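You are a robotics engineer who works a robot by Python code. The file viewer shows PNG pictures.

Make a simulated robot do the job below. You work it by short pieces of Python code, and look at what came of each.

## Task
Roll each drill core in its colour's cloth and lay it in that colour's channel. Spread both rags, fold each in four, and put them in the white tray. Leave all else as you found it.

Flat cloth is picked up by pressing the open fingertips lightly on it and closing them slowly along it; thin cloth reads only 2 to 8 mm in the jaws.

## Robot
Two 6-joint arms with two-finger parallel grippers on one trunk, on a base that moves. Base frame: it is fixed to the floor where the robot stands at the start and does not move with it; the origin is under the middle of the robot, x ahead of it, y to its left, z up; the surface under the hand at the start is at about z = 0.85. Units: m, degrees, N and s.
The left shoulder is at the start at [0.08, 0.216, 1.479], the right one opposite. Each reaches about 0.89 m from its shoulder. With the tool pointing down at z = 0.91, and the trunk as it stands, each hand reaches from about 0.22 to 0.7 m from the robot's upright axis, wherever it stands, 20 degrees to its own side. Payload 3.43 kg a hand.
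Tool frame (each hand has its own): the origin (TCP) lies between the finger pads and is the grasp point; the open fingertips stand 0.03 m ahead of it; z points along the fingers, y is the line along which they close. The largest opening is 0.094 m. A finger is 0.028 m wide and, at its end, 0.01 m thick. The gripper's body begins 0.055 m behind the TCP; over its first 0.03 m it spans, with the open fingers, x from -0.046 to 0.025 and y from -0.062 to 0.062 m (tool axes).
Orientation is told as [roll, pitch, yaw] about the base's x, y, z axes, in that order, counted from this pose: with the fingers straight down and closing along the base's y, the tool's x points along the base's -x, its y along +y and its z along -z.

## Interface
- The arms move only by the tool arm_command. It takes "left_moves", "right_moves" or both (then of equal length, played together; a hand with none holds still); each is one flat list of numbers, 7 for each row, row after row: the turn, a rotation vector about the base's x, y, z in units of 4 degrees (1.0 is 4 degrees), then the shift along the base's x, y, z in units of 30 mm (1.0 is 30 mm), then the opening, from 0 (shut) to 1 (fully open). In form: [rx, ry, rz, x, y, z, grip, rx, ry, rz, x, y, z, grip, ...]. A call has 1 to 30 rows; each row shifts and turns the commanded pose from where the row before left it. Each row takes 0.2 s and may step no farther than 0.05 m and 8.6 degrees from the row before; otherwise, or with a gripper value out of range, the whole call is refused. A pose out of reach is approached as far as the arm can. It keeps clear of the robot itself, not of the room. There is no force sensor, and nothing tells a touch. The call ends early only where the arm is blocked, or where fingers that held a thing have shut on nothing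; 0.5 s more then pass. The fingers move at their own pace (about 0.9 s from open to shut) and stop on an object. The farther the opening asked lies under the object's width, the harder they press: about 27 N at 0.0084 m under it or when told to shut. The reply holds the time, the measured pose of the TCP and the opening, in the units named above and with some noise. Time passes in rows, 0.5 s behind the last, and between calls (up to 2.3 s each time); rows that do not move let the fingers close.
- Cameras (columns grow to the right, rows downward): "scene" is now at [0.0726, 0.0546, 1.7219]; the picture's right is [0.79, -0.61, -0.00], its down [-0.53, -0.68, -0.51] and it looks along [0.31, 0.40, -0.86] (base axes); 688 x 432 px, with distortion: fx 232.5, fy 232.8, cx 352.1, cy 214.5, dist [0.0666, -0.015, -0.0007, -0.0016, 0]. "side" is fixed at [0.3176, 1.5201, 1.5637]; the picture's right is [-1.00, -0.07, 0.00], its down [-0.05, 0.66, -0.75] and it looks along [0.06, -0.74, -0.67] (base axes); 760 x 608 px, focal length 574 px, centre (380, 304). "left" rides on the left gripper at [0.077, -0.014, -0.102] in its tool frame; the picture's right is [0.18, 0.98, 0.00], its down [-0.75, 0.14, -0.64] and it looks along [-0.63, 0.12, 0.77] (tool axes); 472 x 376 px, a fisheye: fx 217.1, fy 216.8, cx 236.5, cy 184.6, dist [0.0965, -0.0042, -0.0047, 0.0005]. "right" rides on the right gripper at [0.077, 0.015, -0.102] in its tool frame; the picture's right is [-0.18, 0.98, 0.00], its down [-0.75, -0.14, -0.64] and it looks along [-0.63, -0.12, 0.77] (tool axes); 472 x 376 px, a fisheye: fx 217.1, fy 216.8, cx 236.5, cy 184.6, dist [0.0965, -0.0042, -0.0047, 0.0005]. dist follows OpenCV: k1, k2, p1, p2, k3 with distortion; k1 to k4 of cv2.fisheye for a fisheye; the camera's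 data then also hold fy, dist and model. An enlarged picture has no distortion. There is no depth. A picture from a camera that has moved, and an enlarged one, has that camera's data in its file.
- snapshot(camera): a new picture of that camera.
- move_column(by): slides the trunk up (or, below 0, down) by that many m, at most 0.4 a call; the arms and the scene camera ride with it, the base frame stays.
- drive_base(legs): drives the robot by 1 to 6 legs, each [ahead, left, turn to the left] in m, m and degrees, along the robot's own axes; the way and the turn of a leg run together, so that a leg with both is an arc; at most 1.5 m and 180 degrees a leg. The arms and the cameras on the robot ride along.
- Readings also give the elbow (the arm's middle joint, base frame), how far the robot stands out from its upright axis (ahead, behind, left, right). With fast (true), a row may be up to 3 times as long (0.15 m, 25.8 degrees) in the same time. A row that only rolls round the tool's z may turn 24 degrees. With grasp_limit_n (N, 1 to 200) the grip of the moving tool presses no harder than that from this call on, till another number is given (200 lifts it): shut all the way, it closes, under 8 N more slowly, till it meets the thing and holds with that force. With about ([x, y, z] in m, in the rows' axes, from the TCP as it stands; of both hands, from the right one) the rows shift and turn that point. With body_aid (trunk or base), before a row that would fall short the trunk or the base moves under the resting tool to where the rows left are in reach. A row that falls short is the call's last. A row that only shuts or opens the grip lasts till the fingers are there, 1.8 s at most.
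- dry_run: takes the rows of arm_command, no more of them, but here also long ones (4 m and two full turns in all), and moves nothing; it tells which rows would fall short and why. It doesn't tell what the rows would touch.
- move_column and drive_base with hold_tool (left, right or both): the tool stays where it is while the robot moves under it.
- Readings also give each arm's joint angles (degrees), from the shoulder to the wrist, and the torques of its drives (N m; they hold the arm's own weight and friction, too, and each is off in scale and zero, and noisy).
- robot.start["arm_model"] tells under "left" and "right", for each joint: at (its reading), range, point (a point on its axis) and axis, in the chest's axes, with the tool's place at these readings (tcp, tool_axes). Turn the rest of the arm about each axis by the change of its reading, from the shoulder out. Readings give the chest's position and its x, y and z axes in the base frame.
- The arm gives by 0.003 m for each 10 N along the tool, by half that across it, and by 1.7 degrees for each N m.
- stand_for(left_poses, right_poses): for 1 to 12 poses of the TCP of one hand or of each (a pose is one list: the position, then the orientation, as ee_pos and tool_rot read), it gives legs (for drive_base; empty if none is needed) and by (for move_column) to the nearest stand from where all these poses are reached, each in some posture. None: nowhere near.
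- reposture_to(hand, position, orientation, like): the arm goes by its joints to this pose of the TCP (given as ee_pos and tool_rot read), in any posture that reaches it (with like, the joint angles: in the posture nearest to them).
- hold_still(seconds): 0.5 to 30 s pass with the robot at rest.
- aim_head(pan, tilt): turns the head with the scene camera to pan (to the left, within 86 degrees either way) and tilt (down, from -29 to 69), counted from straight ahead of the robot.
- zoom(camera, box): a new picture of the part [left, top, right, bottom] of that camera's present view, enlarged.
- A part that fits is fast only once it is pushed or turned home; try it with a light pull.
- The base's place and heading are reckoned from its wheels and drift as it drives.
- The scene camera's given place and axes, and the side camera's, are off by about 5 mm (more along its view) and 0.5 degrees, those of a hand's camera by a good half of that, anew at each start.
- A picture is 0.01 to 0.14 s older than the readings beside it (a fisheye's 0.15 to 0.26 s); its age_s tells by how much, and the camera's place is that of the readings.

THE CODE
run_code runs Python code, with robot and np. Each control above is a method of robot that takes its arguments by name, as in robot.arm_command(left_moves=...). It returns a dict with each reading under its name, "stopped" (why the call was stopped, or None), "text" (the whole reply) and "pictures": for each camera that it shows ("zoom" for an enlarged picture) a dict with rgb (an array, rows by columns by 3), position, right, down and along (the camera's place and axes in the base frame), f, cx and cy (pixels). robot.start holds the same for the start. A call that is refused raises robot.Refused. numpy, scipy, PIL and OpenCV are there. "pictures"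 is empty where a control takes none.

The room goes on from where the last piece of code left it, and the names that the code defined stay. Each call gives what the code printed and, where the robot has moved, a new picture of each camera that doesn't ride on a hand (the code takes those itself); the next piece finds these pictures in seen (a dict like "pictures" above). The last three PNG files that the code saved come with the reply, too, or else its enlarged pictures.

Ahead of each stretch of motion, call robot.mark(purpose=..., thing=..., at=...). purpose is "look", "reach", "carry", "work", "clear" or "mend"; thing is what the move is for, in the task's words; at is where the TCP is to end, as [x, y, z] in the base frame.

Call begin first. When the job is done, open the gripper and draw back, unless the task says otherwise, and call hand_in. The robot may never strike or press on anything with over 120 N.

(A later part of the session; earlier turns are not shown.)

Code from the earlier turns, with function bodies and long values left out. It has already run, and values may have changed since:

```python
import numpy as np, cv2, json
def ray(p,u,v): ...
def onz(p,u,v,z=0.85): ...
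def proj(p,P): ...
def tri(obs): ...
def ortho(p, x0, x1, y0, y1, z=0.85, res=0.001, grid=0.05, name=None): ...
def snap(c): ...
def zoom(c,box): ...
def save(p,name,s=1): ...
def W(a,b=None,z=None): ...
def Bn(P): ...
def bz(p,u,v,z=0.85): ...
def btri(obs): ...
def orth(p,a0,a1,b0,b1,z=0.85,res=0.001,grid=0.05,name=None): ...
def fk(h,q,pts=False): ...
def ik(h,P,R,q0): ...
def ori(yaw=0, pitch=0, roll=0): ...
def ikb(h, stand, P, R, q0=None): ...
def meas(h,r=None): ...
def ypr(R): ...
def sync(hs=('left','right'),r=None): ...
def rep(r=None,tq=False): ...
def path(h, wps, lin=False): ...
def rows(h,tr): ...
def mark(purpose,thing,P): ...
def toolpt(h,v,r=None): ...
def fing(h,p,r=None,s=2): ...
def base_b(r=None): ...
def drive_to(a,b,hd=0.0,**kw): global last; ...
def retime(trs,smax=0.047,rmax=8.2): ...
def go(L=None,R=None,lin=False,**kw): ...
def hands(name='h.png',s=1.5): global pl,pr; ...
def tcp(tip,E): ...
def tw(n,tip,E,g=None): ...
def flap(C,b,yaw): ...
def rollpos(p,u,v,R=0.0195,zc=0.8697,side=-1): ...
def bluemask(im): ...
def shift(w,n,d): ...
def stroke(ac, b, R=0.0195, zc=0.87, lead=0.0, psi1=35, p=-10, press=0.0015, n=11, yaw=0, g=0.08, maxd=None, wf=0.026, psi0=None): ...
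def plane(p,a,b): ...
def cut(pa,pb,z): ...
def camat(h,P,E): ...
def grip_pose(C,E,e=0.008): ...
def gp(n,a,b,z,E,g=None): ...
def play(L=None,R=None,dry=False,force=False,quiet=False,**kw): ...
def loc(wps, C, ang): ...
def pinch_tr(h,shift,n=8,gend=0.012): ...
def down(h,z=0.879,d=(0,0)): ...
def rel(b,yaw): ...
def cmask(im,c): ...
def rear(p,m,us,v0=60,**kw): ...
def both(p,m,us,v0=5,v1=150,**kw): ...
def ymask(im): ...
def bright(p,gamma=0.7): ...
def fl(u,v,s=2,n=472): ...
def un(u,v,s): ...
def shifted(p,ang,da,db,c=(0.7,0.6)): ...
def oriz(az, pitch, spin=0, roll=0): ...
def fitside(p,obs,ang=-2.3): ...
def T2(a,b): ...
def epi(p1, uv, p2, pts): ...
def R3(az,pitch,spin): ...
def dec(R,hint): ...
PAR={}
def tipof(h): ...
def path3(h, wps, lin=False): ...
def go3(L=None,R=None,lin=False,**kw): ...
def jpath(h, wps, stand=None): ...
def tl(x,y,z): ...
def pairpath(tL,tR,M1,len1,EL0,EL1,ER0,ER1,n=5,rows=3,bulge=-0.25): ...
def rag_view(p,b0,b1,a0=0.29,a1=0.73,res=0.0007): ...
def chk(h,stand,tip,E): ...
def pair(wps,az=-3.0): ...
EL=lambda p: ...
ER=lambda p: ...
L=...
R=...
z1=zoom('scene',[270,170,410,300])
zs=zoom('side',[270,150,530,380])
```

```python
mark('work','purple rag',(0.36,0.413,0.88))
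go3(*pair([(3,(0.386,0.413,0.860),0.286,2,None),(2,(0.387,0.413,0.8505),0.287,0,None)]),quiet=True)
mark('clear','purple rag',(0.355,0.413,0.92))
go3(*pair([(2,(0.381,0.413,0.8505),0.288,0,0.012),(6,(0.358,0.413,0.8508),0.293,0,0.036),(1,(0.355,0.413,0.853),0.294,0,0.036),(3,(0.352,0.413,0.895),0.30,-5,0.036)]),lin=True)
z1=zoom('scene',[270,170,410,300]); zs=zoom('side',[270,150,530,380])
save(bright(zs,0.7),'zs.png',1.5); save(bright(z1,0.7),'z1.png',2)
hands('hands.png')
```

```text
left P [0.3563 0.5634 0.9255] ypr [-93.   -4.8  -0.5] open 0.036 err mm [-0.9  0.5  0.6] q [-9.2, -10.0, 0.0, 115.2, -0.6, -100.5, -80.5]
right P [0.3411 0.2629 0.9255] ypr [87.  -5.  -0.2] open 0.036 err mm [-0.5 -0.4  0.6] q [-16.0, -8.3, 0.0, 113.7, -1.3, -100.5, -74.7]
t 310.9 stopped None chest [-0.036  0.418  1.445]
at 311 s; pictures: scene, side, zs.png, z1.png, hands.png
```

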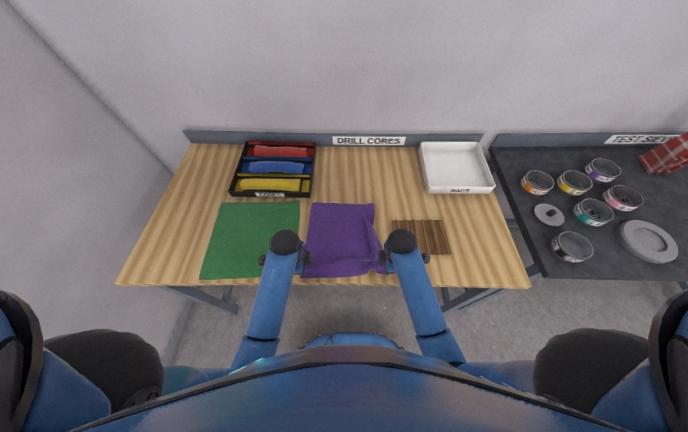

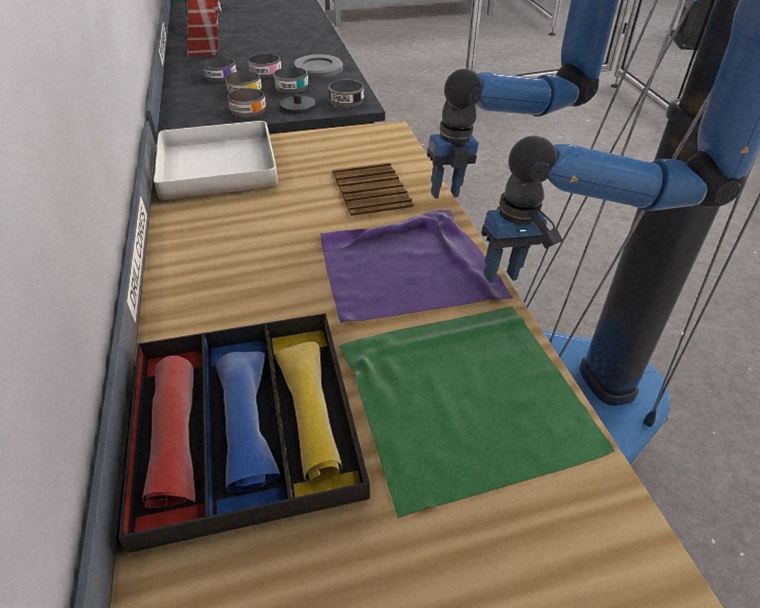

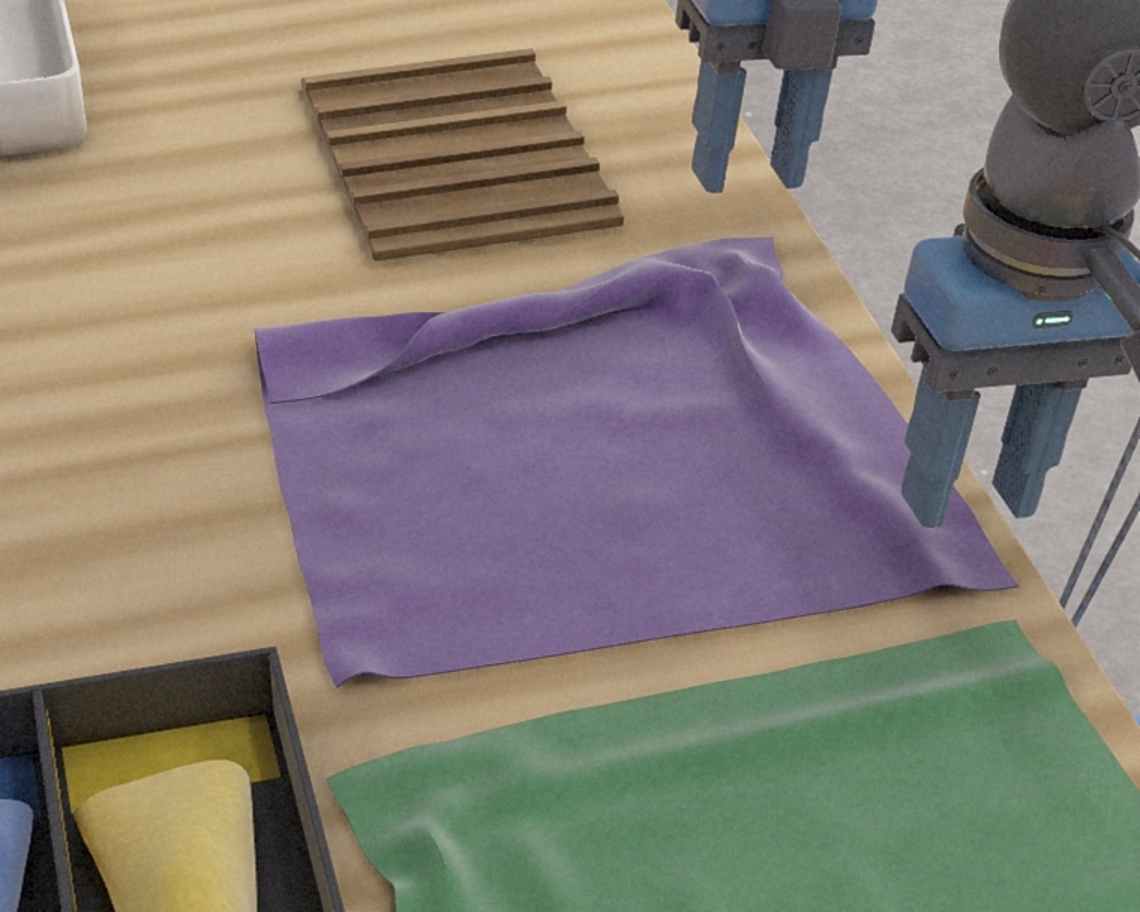

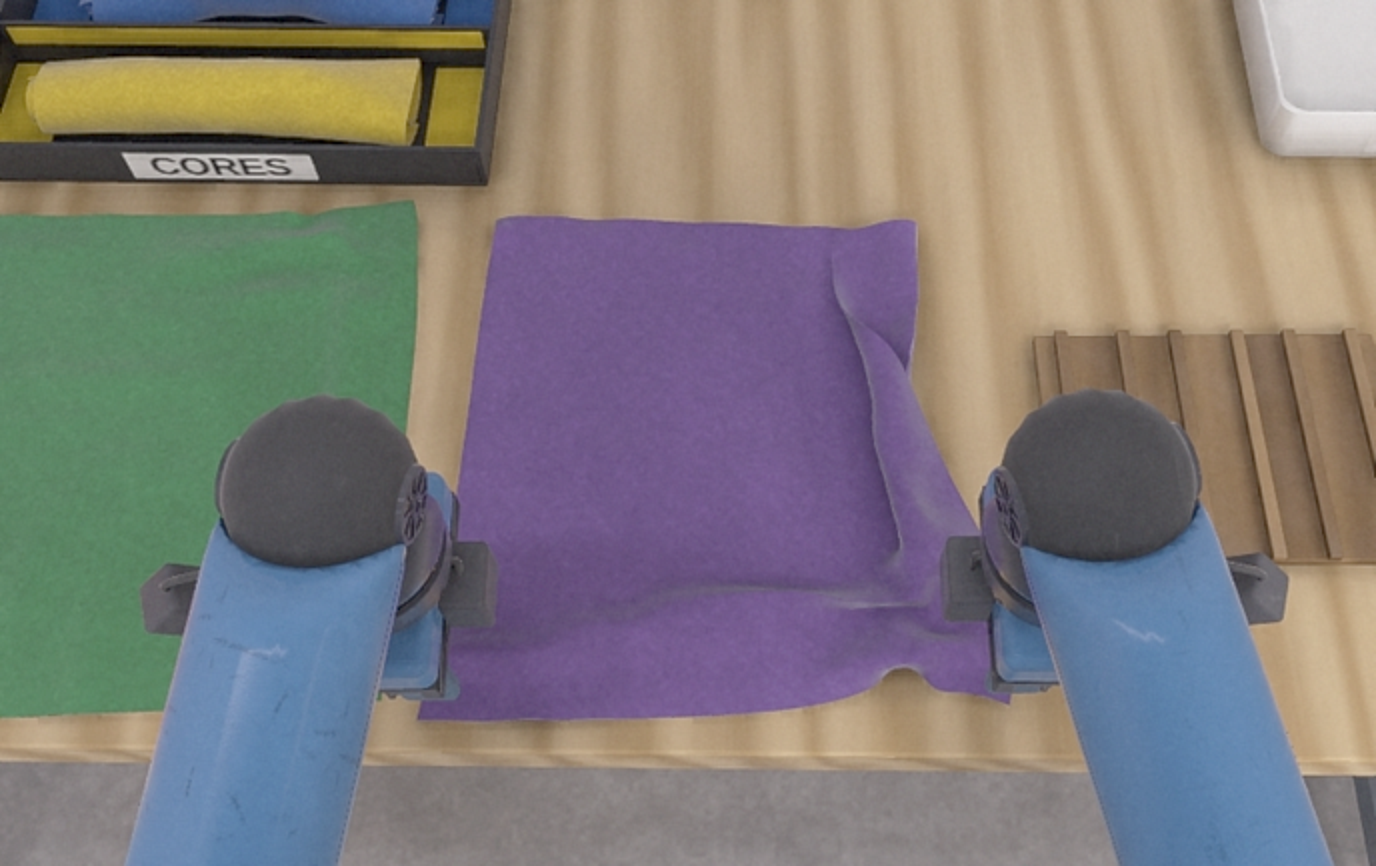

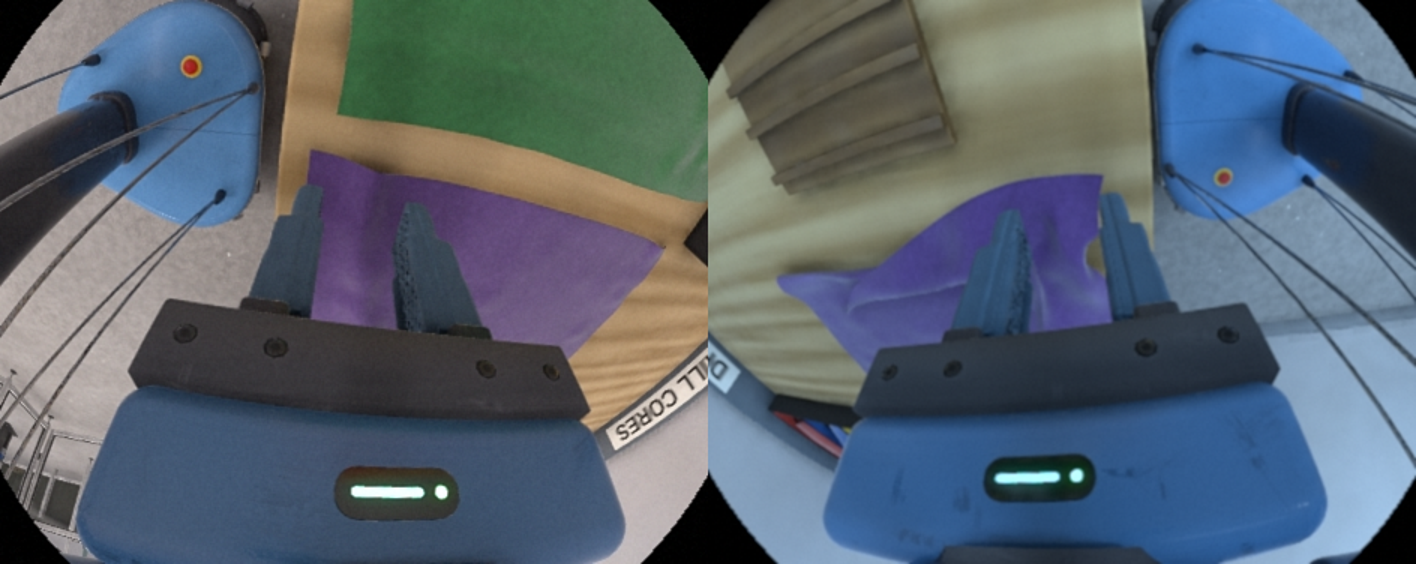

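```python
z1=zoom('scene',[340,190,410,285])
orth(z1,0.30,0.70,0.18,0.42,z=0.852,res=0.0004,grid=0.02,name='o.png')
zs=zoom('side',[310,195,420,275]); save(bright(zs,0.7),'zs.png',1.5)
zr=zoom('right',[30,100,230,260]); save(bright(zr,0.7),'zr.png',2)
```

```text
at 311 s; pictures: o.png, zs.png, zr.png
```

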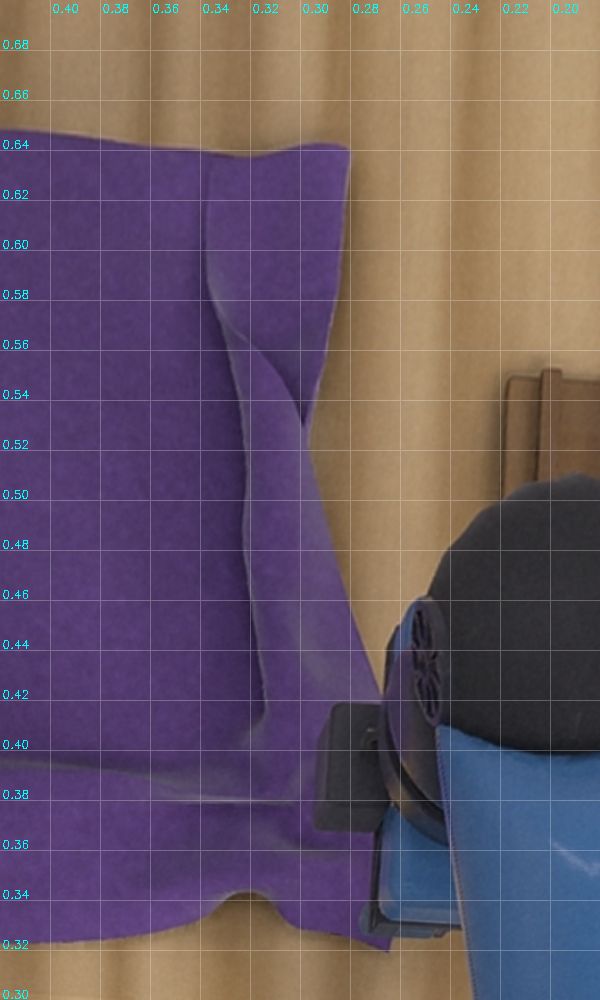

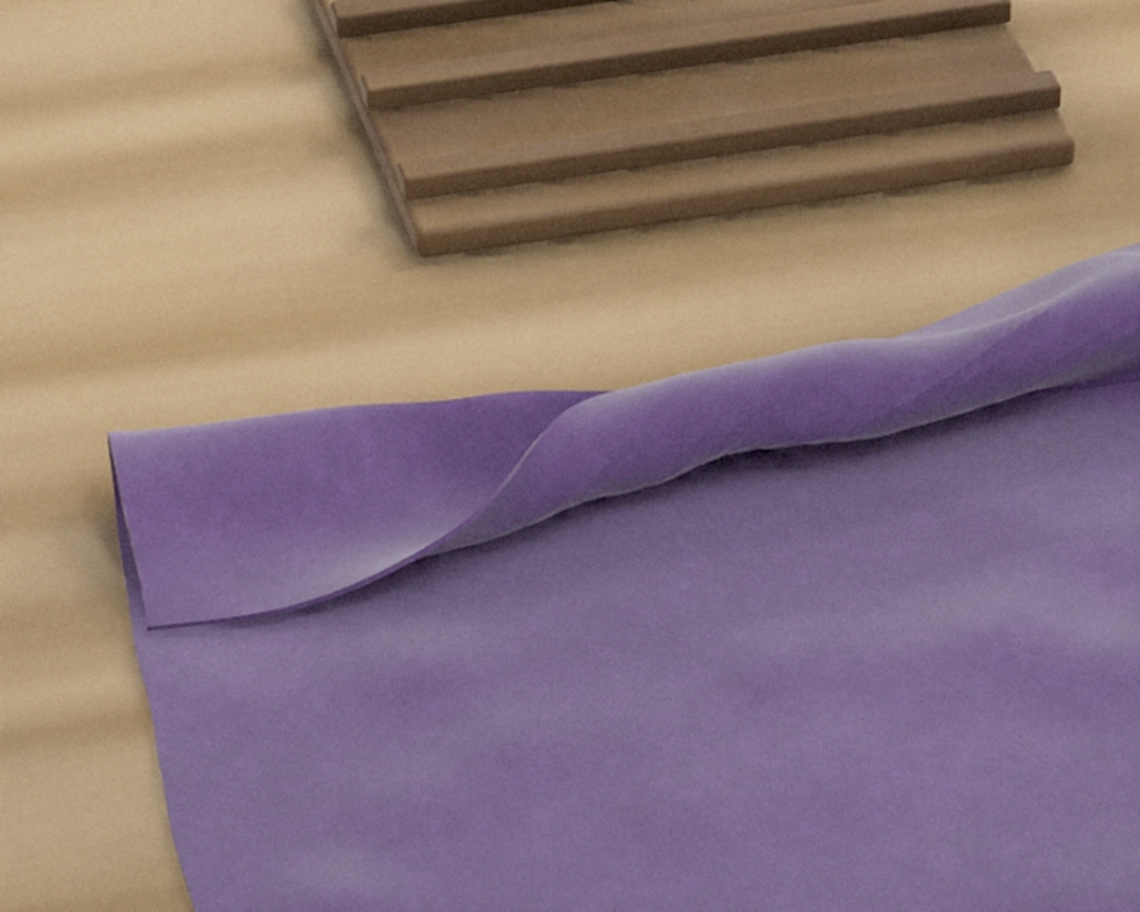

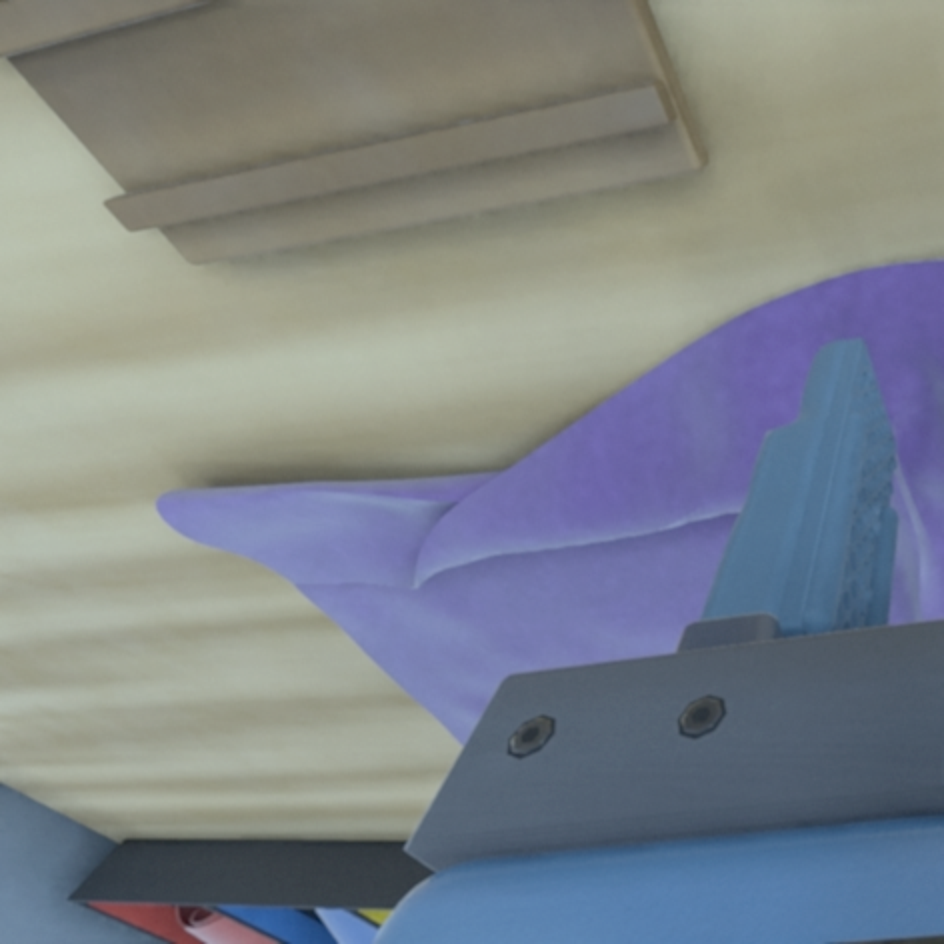

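```python
save(bright(z1,0.7),'z1.png',2)
def fromorth(p,a,b,z=0.852):
    u=proj(p,W(np.array([a,b,z])))[0]; return (p,u[0],u[1])
print('kink',btri([fromorth(z1,0.569,0.329),(zr,416/2,585/2)]))
print('corner',btri([fromorth(z1,0.638,0.337),(zr,298/2,585/2)]))
print('farfold',btri([fromorth(z1,0.641,0.281),(zr,158/2,503/2)]))
# epipolar match of the hem seen in both
hem_r=np.array([(416,585),(420,560),(430,537),(452,507),(480,485),(520,460),(560,432),(620,390),(700,340),(760,305)])/2
hem_h=np.array([(0.569,0.329),(0.563,0.321),(0.556,0.313),(0.545,0.305),(0.53,0.299),(0.51,0.295),(0.49,0.289),(0.47,0.283),(0.45,0.277),(0.42,0.267),(0.40,0.263)])
tt=np.linspace(0,len(hem_h)-1,200); hh=np.c_[np.interp(tt,range(len(hem_h)),hem_h[:,0]),np.interp(tt,range(len(hem_h)),hem_h[:,1])]
for u in hem_r:
    best=min((btri([fromorth(z1,*h),(zr,*u)]) for h in hh),key=lambda r:r[1][0]); print(u,best)
```

```text
kink (array([0.5634, 0.3296, 0.8619]), array([0.0005, 0.0005]))
corner (array([0.6424, 0.3365, 0.8451]), array([0.0002, 0.0002]))
farfold (array([0.6371, 0.2821, 0.8571]), array([0.0003, 0.0003]))
[208.  292.5] (array([0.553 , 0.3232, 0.8691]), array([0., 0.]))
[210. 280.] (array([0.5638, 0.3244, 0.8545]), array([0., 0.]))
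[215.  268.5] (array([0.5352, 0.3061, 0.866 ]), array([0., 0.]))
[226.  253.5] (array([0.5271, 0.3005, 0.8591]), array([0.0001, 0.0001]))
[240.  242.5] (array([0.5162, 0.2968, 0.8545]), array([0.0001, 0.0001]))
[260. 230.] (array([0.4996, 0.2918, 0.8513]), array([0.0001, 0.0001]))
[280. 216.] (array([0.4818, 0.2857, 0.849 ]), array([0., 0.]))
[310. 195.] (array([0.4573, 0.2772, 0.8451]), array([0.0001, 0.0001]))
[350. 170.] (array([0.4246, 0.2664, 0.8454]), array([0.0002, 0.0002]))
[380.  152.5] (array([0.4052, 0.2613, 0.8416]), array([0.0001, 0.0001]))
at 311 s; pictures: z1.png
```

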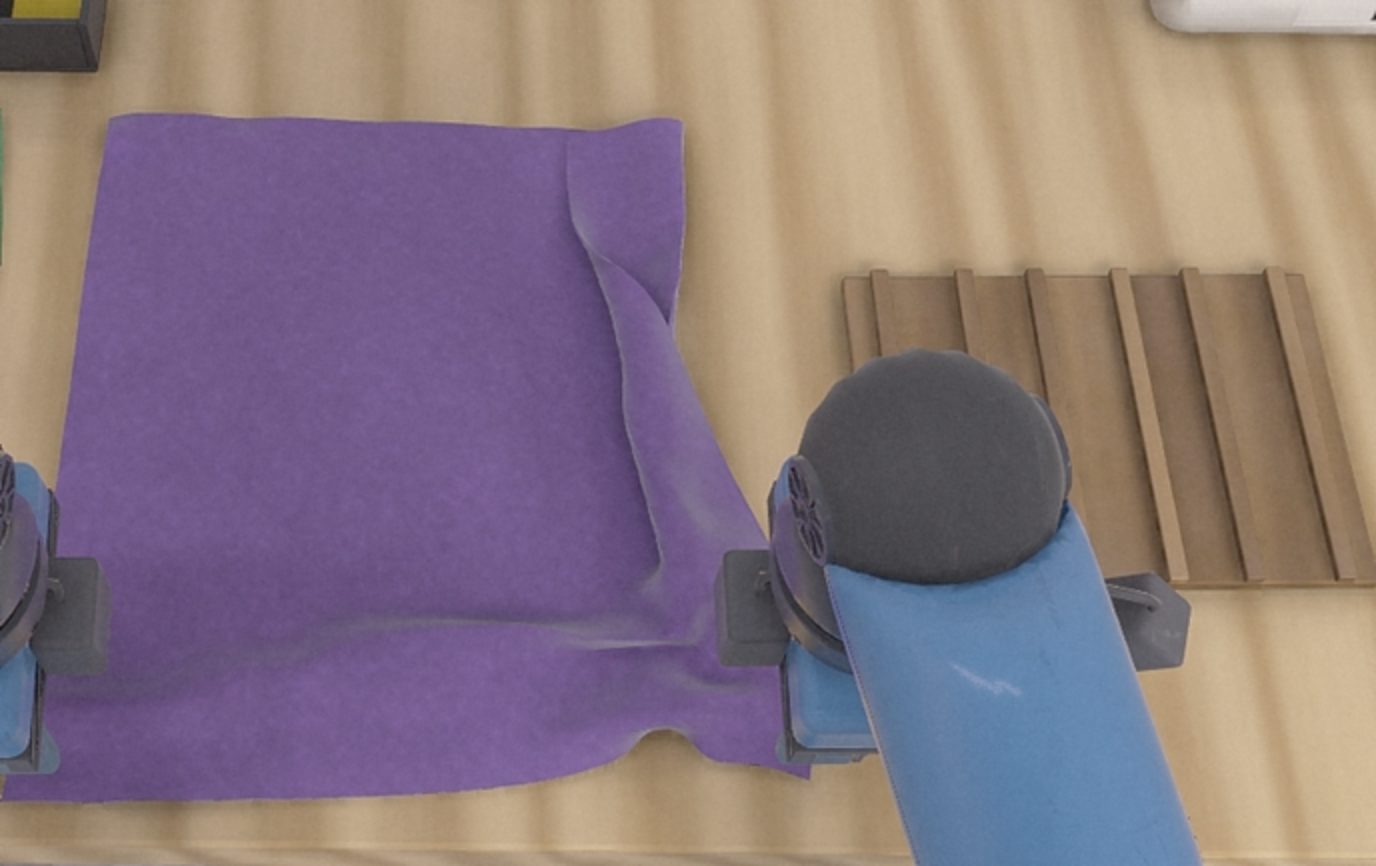

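```python
mark('reach','purple rag',(0.562,0.322,0.89))
go3([(5,(0.44,0.558,0.915),(-3,-3,-90),0.046),(4,(0.495,0.553,0.905),(-3,0,-90),0.05)],
    [(5,(0.48,0.298,0.925),(-3,-3,40),0.04),(4,(0.562,0.321,0.89),(-3,0,0),0.04)],quiet=True)
zr=zoom('right',[130,60,350,260]); save(bright(zr,0.7),'zr.png',2)
zs=zoom('side',[310,175,430,275]); save(bright(zs,0.7),'zs.png',1.5)
```

```text
at 314 s; pictures: scene, side, zr.png, zs.png
```

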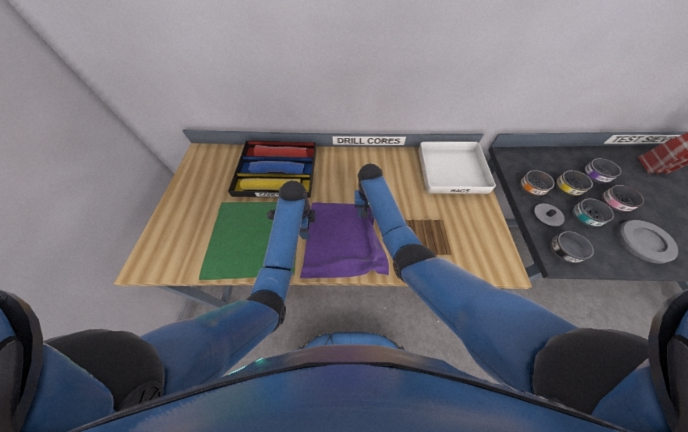

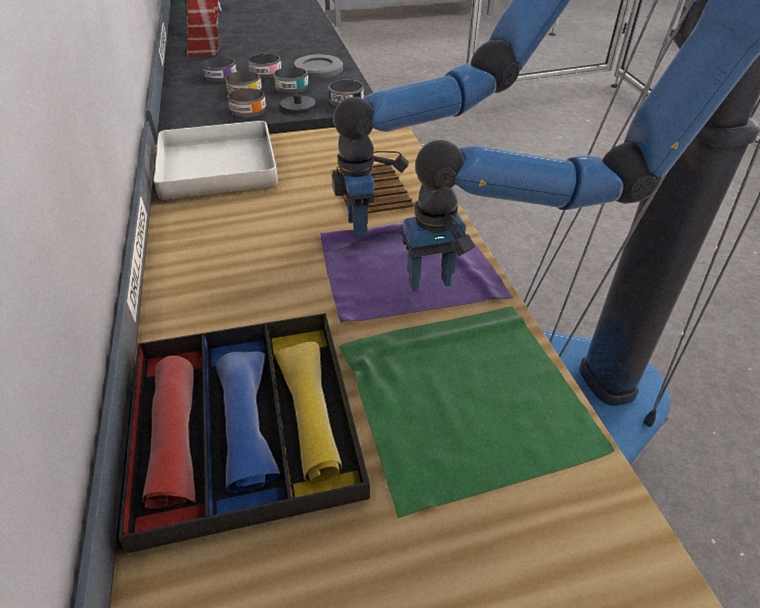

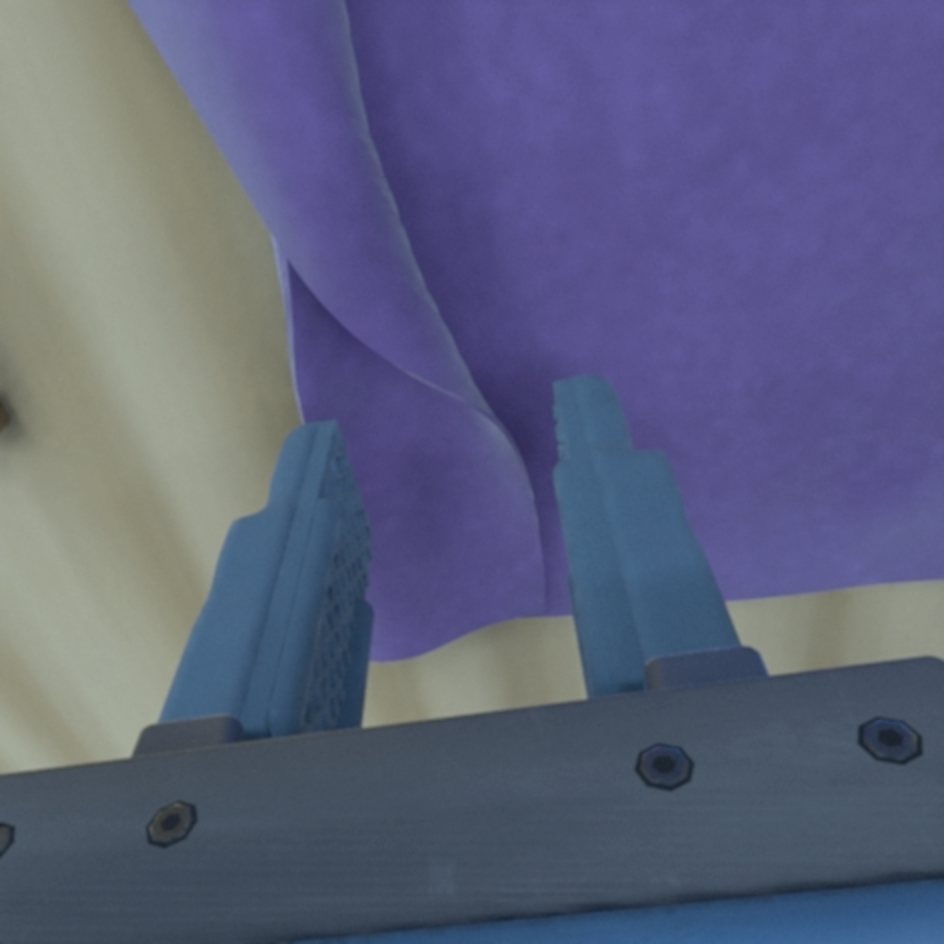

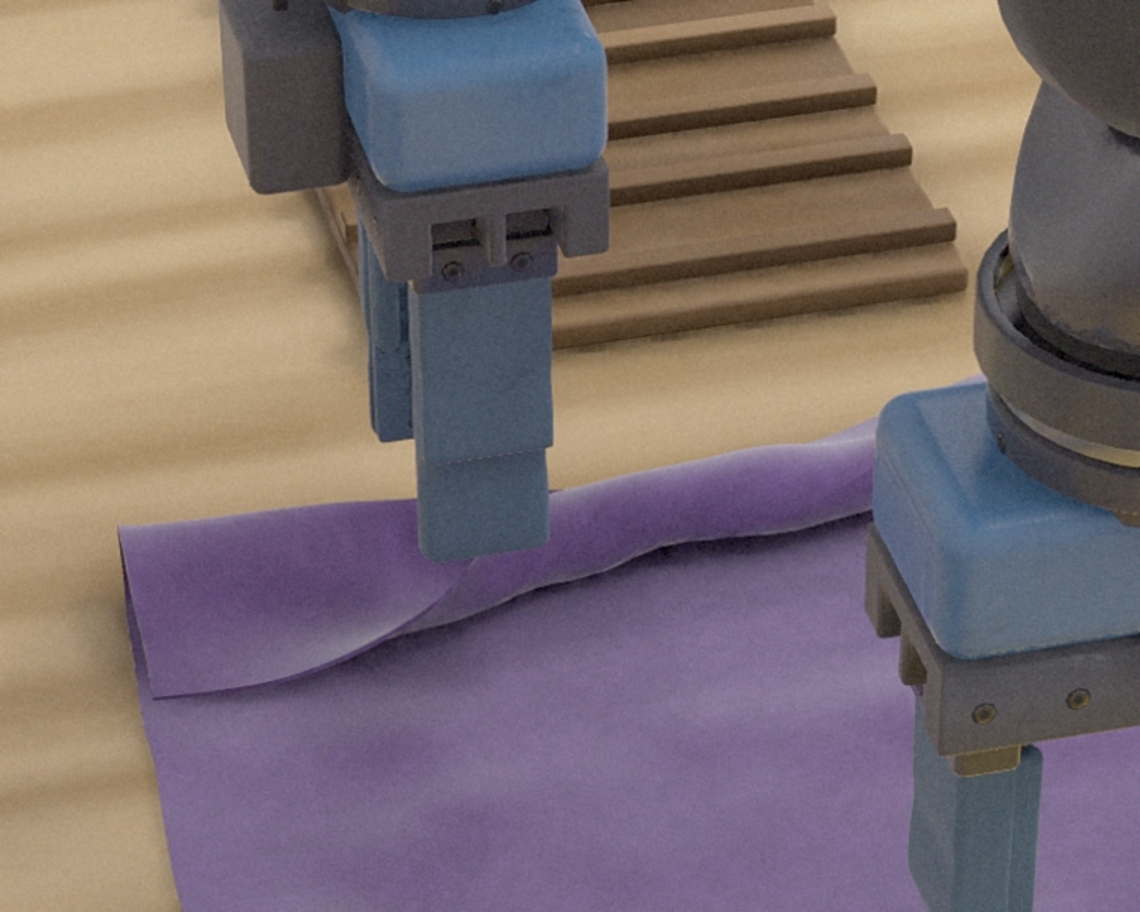

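```python
go3(None,[(4,(0.562,0.320,0.8555),None,None)],quiet=True)
go3(None,[(5,(0.562,0.310,0.8555),None,0.012),(1,(0.562,0.308,0.856),None,0.0)],lin=True)
zr=zoom('right',[130,60,350,260]); save(bright(zr,0.7),'zr.png',2)
zs=zoom('side',[310,175,430,275]); save(bright(zs,0.7),'zs.png',1.5)
```

```text
left P [0.4937 0.5539 0.936 ] ypr [-93.   -0.3  -0.2] open 0.05 err mm [-1.3  0.9  1. ] q [-6.2, 14.3, 0.0, 89.1, 0.1, -103.0, -83.4]
right P [0.5617 0.3086 0.8878] ypr [-2.9 -0.2 -0. ] open 0.0038 err mm [-0.3  0.6  1.8] q [-15.2, 33.4, 0.0, 50.4, 0.0, -83.7, 14.6]
t 316.8 stopped None chest [-0.037  0.419  1.445]
at 317 s; pictures: scene, side, zr.png, zs.png
```

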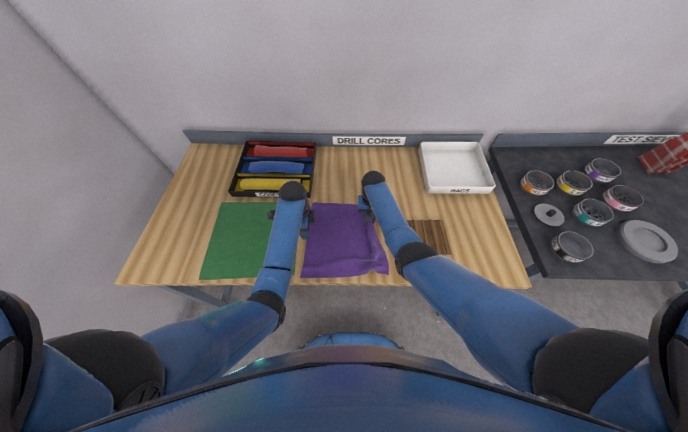

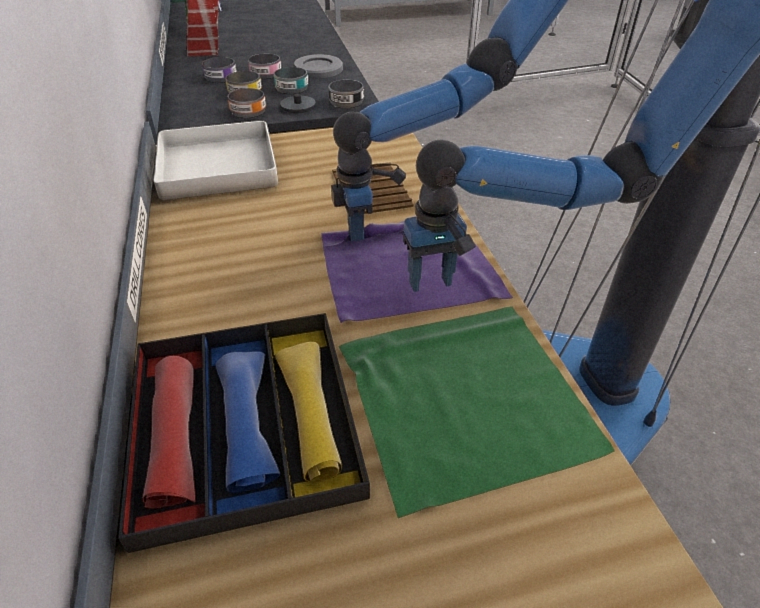

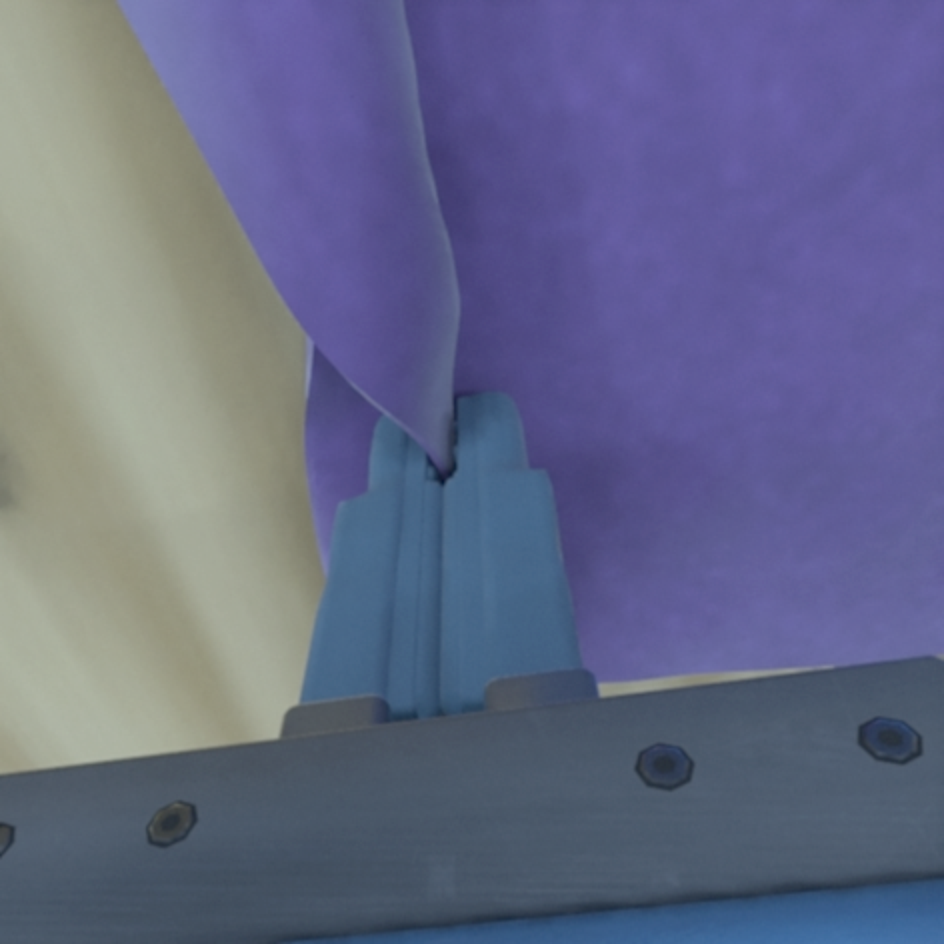

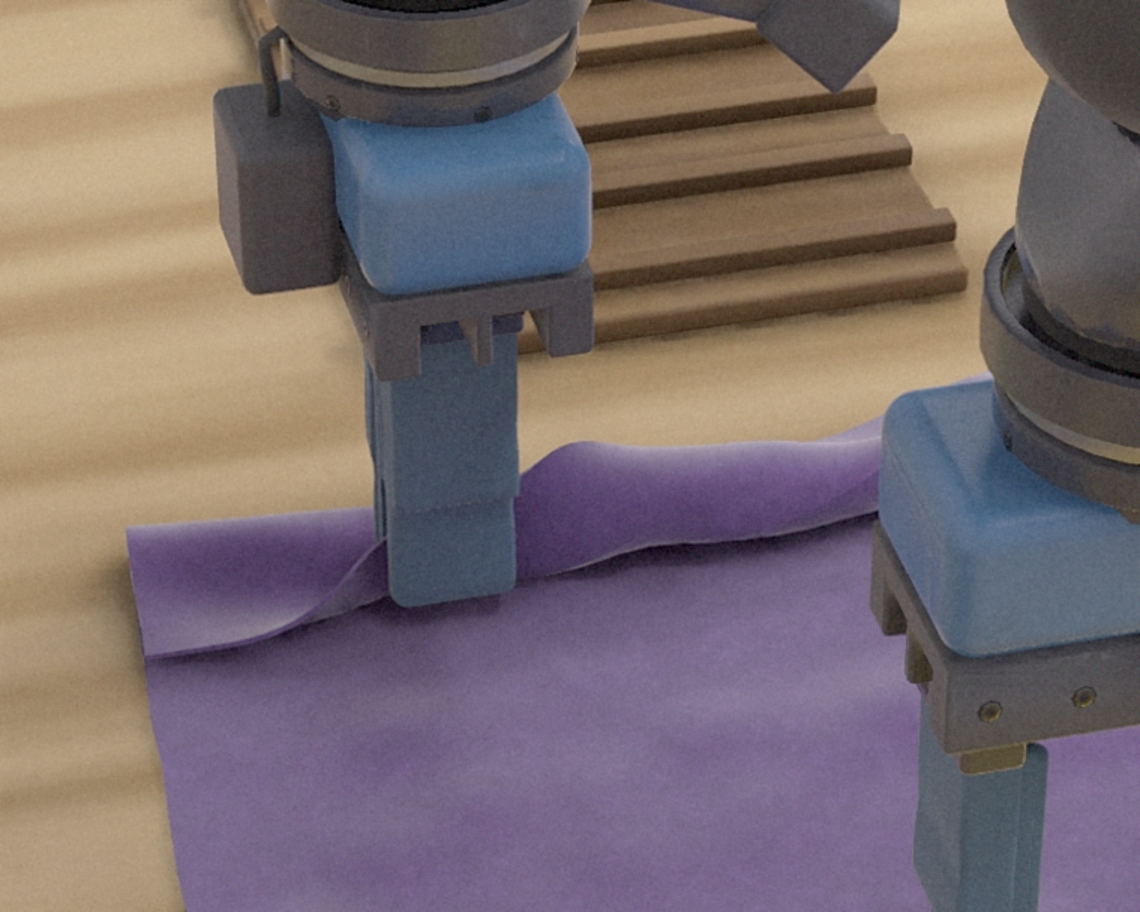

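```python
PAR['right']=np.array([87.,0,-90])
mark('work','purple rag',(0.562,0.24,0.89))
go3(None,[(3,(0.562,0.292,0.892),(87,-8,-90),None),(3,(0.562,0.262,0.885),(87,-20,-90),None),(2,(0.562,0.249,0.866),(87,-28,-90),None)])
zr=zoom('right',[100,20,380,260]); save(bright(zr,0.7),'zr.png',2)
zs=zoom('side',[300,165,470,300]); save(bright(zs,0.7),'zs.png',1.5)
```

```text
left P [0.4941 0.5532 0.9357] ypr [-93.   -0.3  -0.2] open 0.05 err mm [-0.9  0.2  0.7] q [-6.2, 14.3, 0.0, 89.1, 0.1, -103.0, -83.4]
right P [0.5602 0.2347 0.8932] ypr [-2.7 -1.5 28. ] open 0.0021 err mm [-1.  -0.3  0.7] q [3.0, 30.9, 0.0, 51.4, 28.1, -84.7, -6.6]
t 318.8 stopped None chest [-0.036  0.418  1.445]
at 319 s; pictures: scene, side, zr.png, zs.png
```

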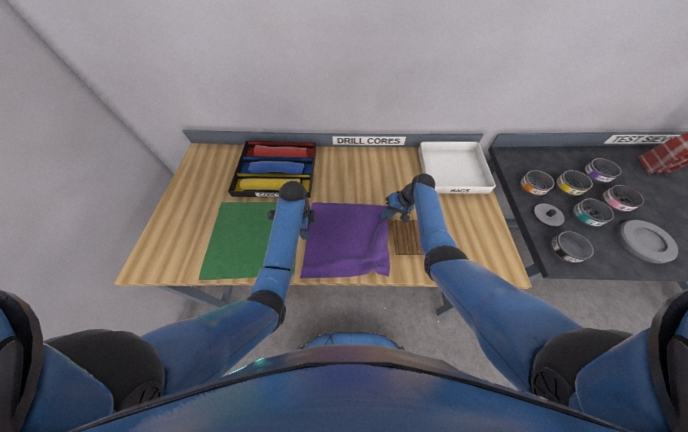

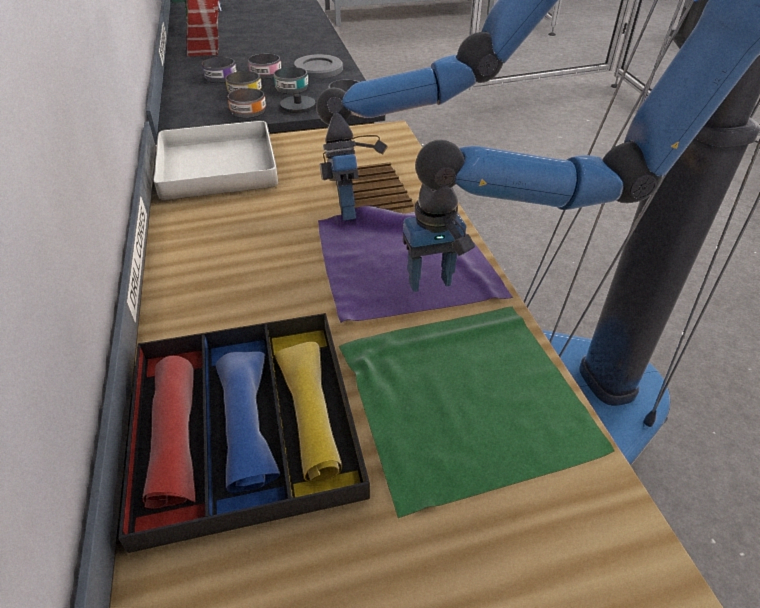

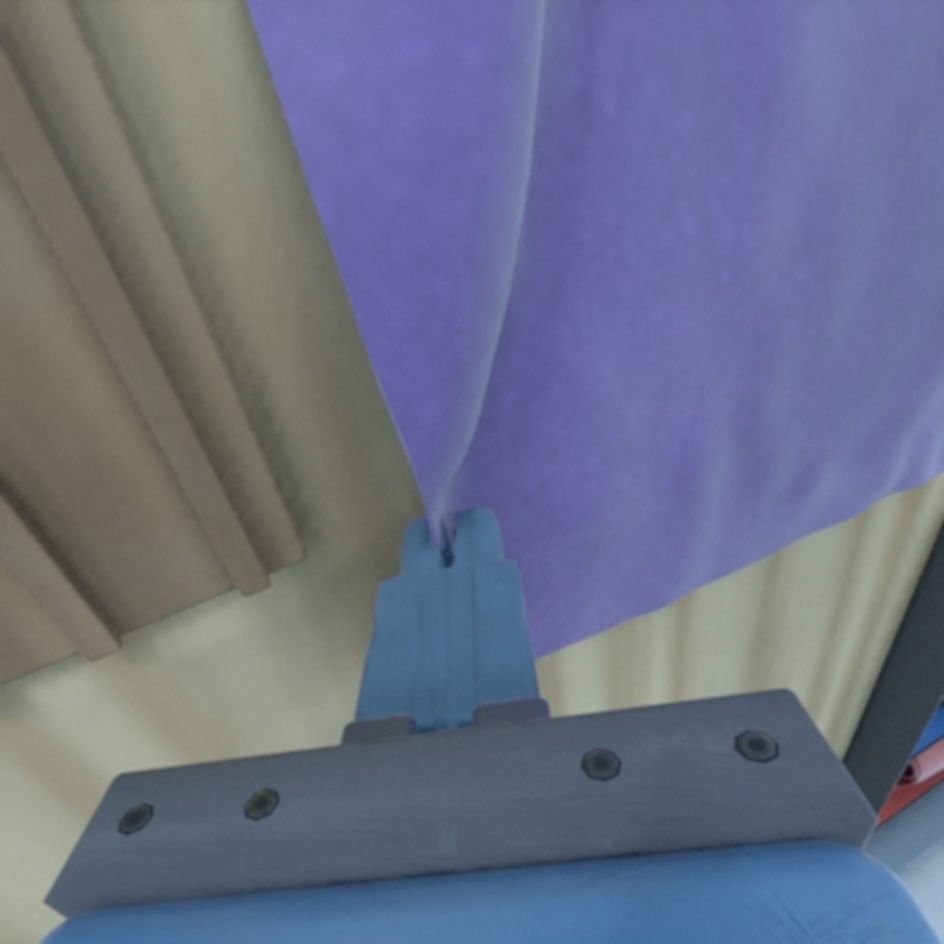

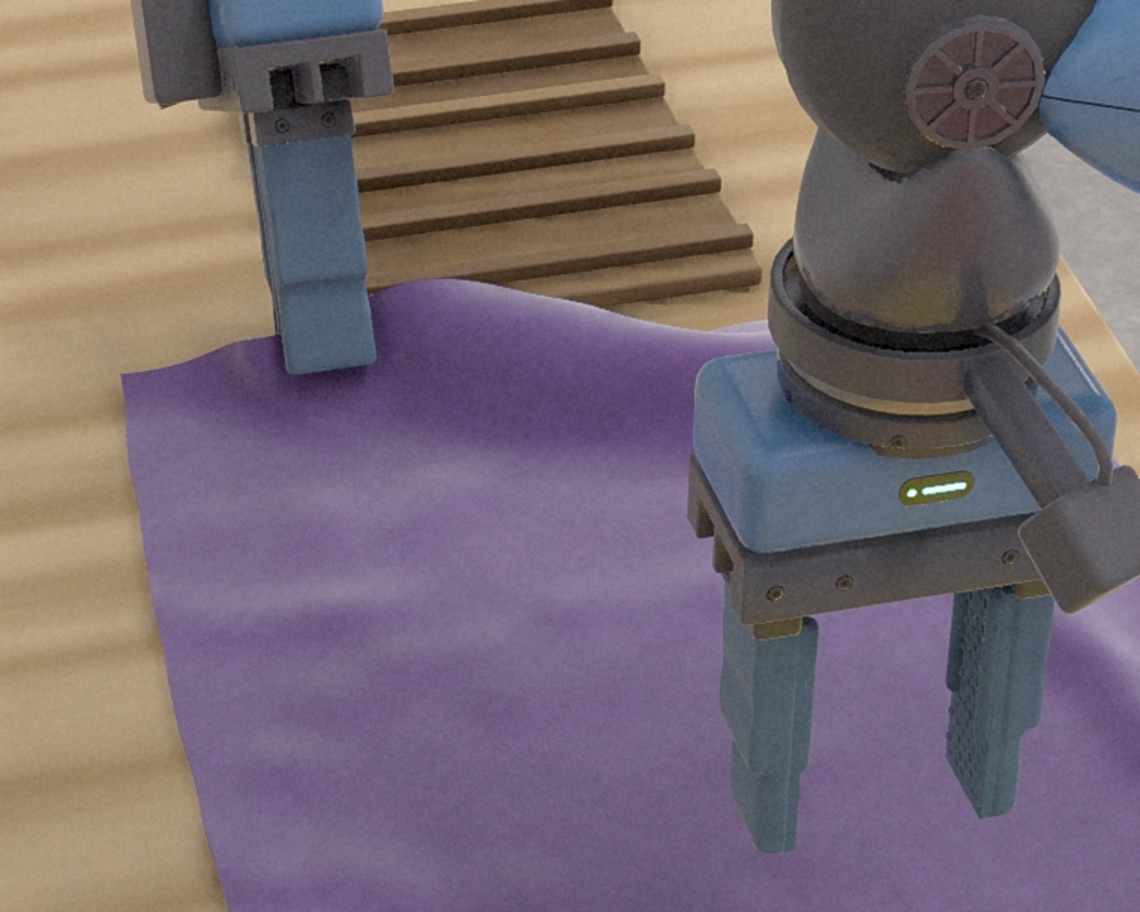

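```python
mark('clear','purple rag',(0.485,0.255,0.95))
go3(None,[(2,(0.562,0.243,0.863),(87,-30,-90),0.010),(3,(0.562,0.232,0.872),(87,-32,-90),0.022),(3,(0.55,0.215,0.915),(87,-22,-70),0.035),(5,(0.485,0.245,0.925),(87,0,0),0.05)],quiet=True)
PAR['right']=np.array([-3.,0,90])
z1=zoom('scene',[280,190,410,290]); save(bright(z1,0.7),'z1.png',2)
zs=zoom('side',[300,165,530,340]); save(bright(zs,0.7),'zs.png',1.5)
hands('hands.png')
```

```text
at 323 s; pictures: scene, side, z1.png, zs.png, hands.png
```

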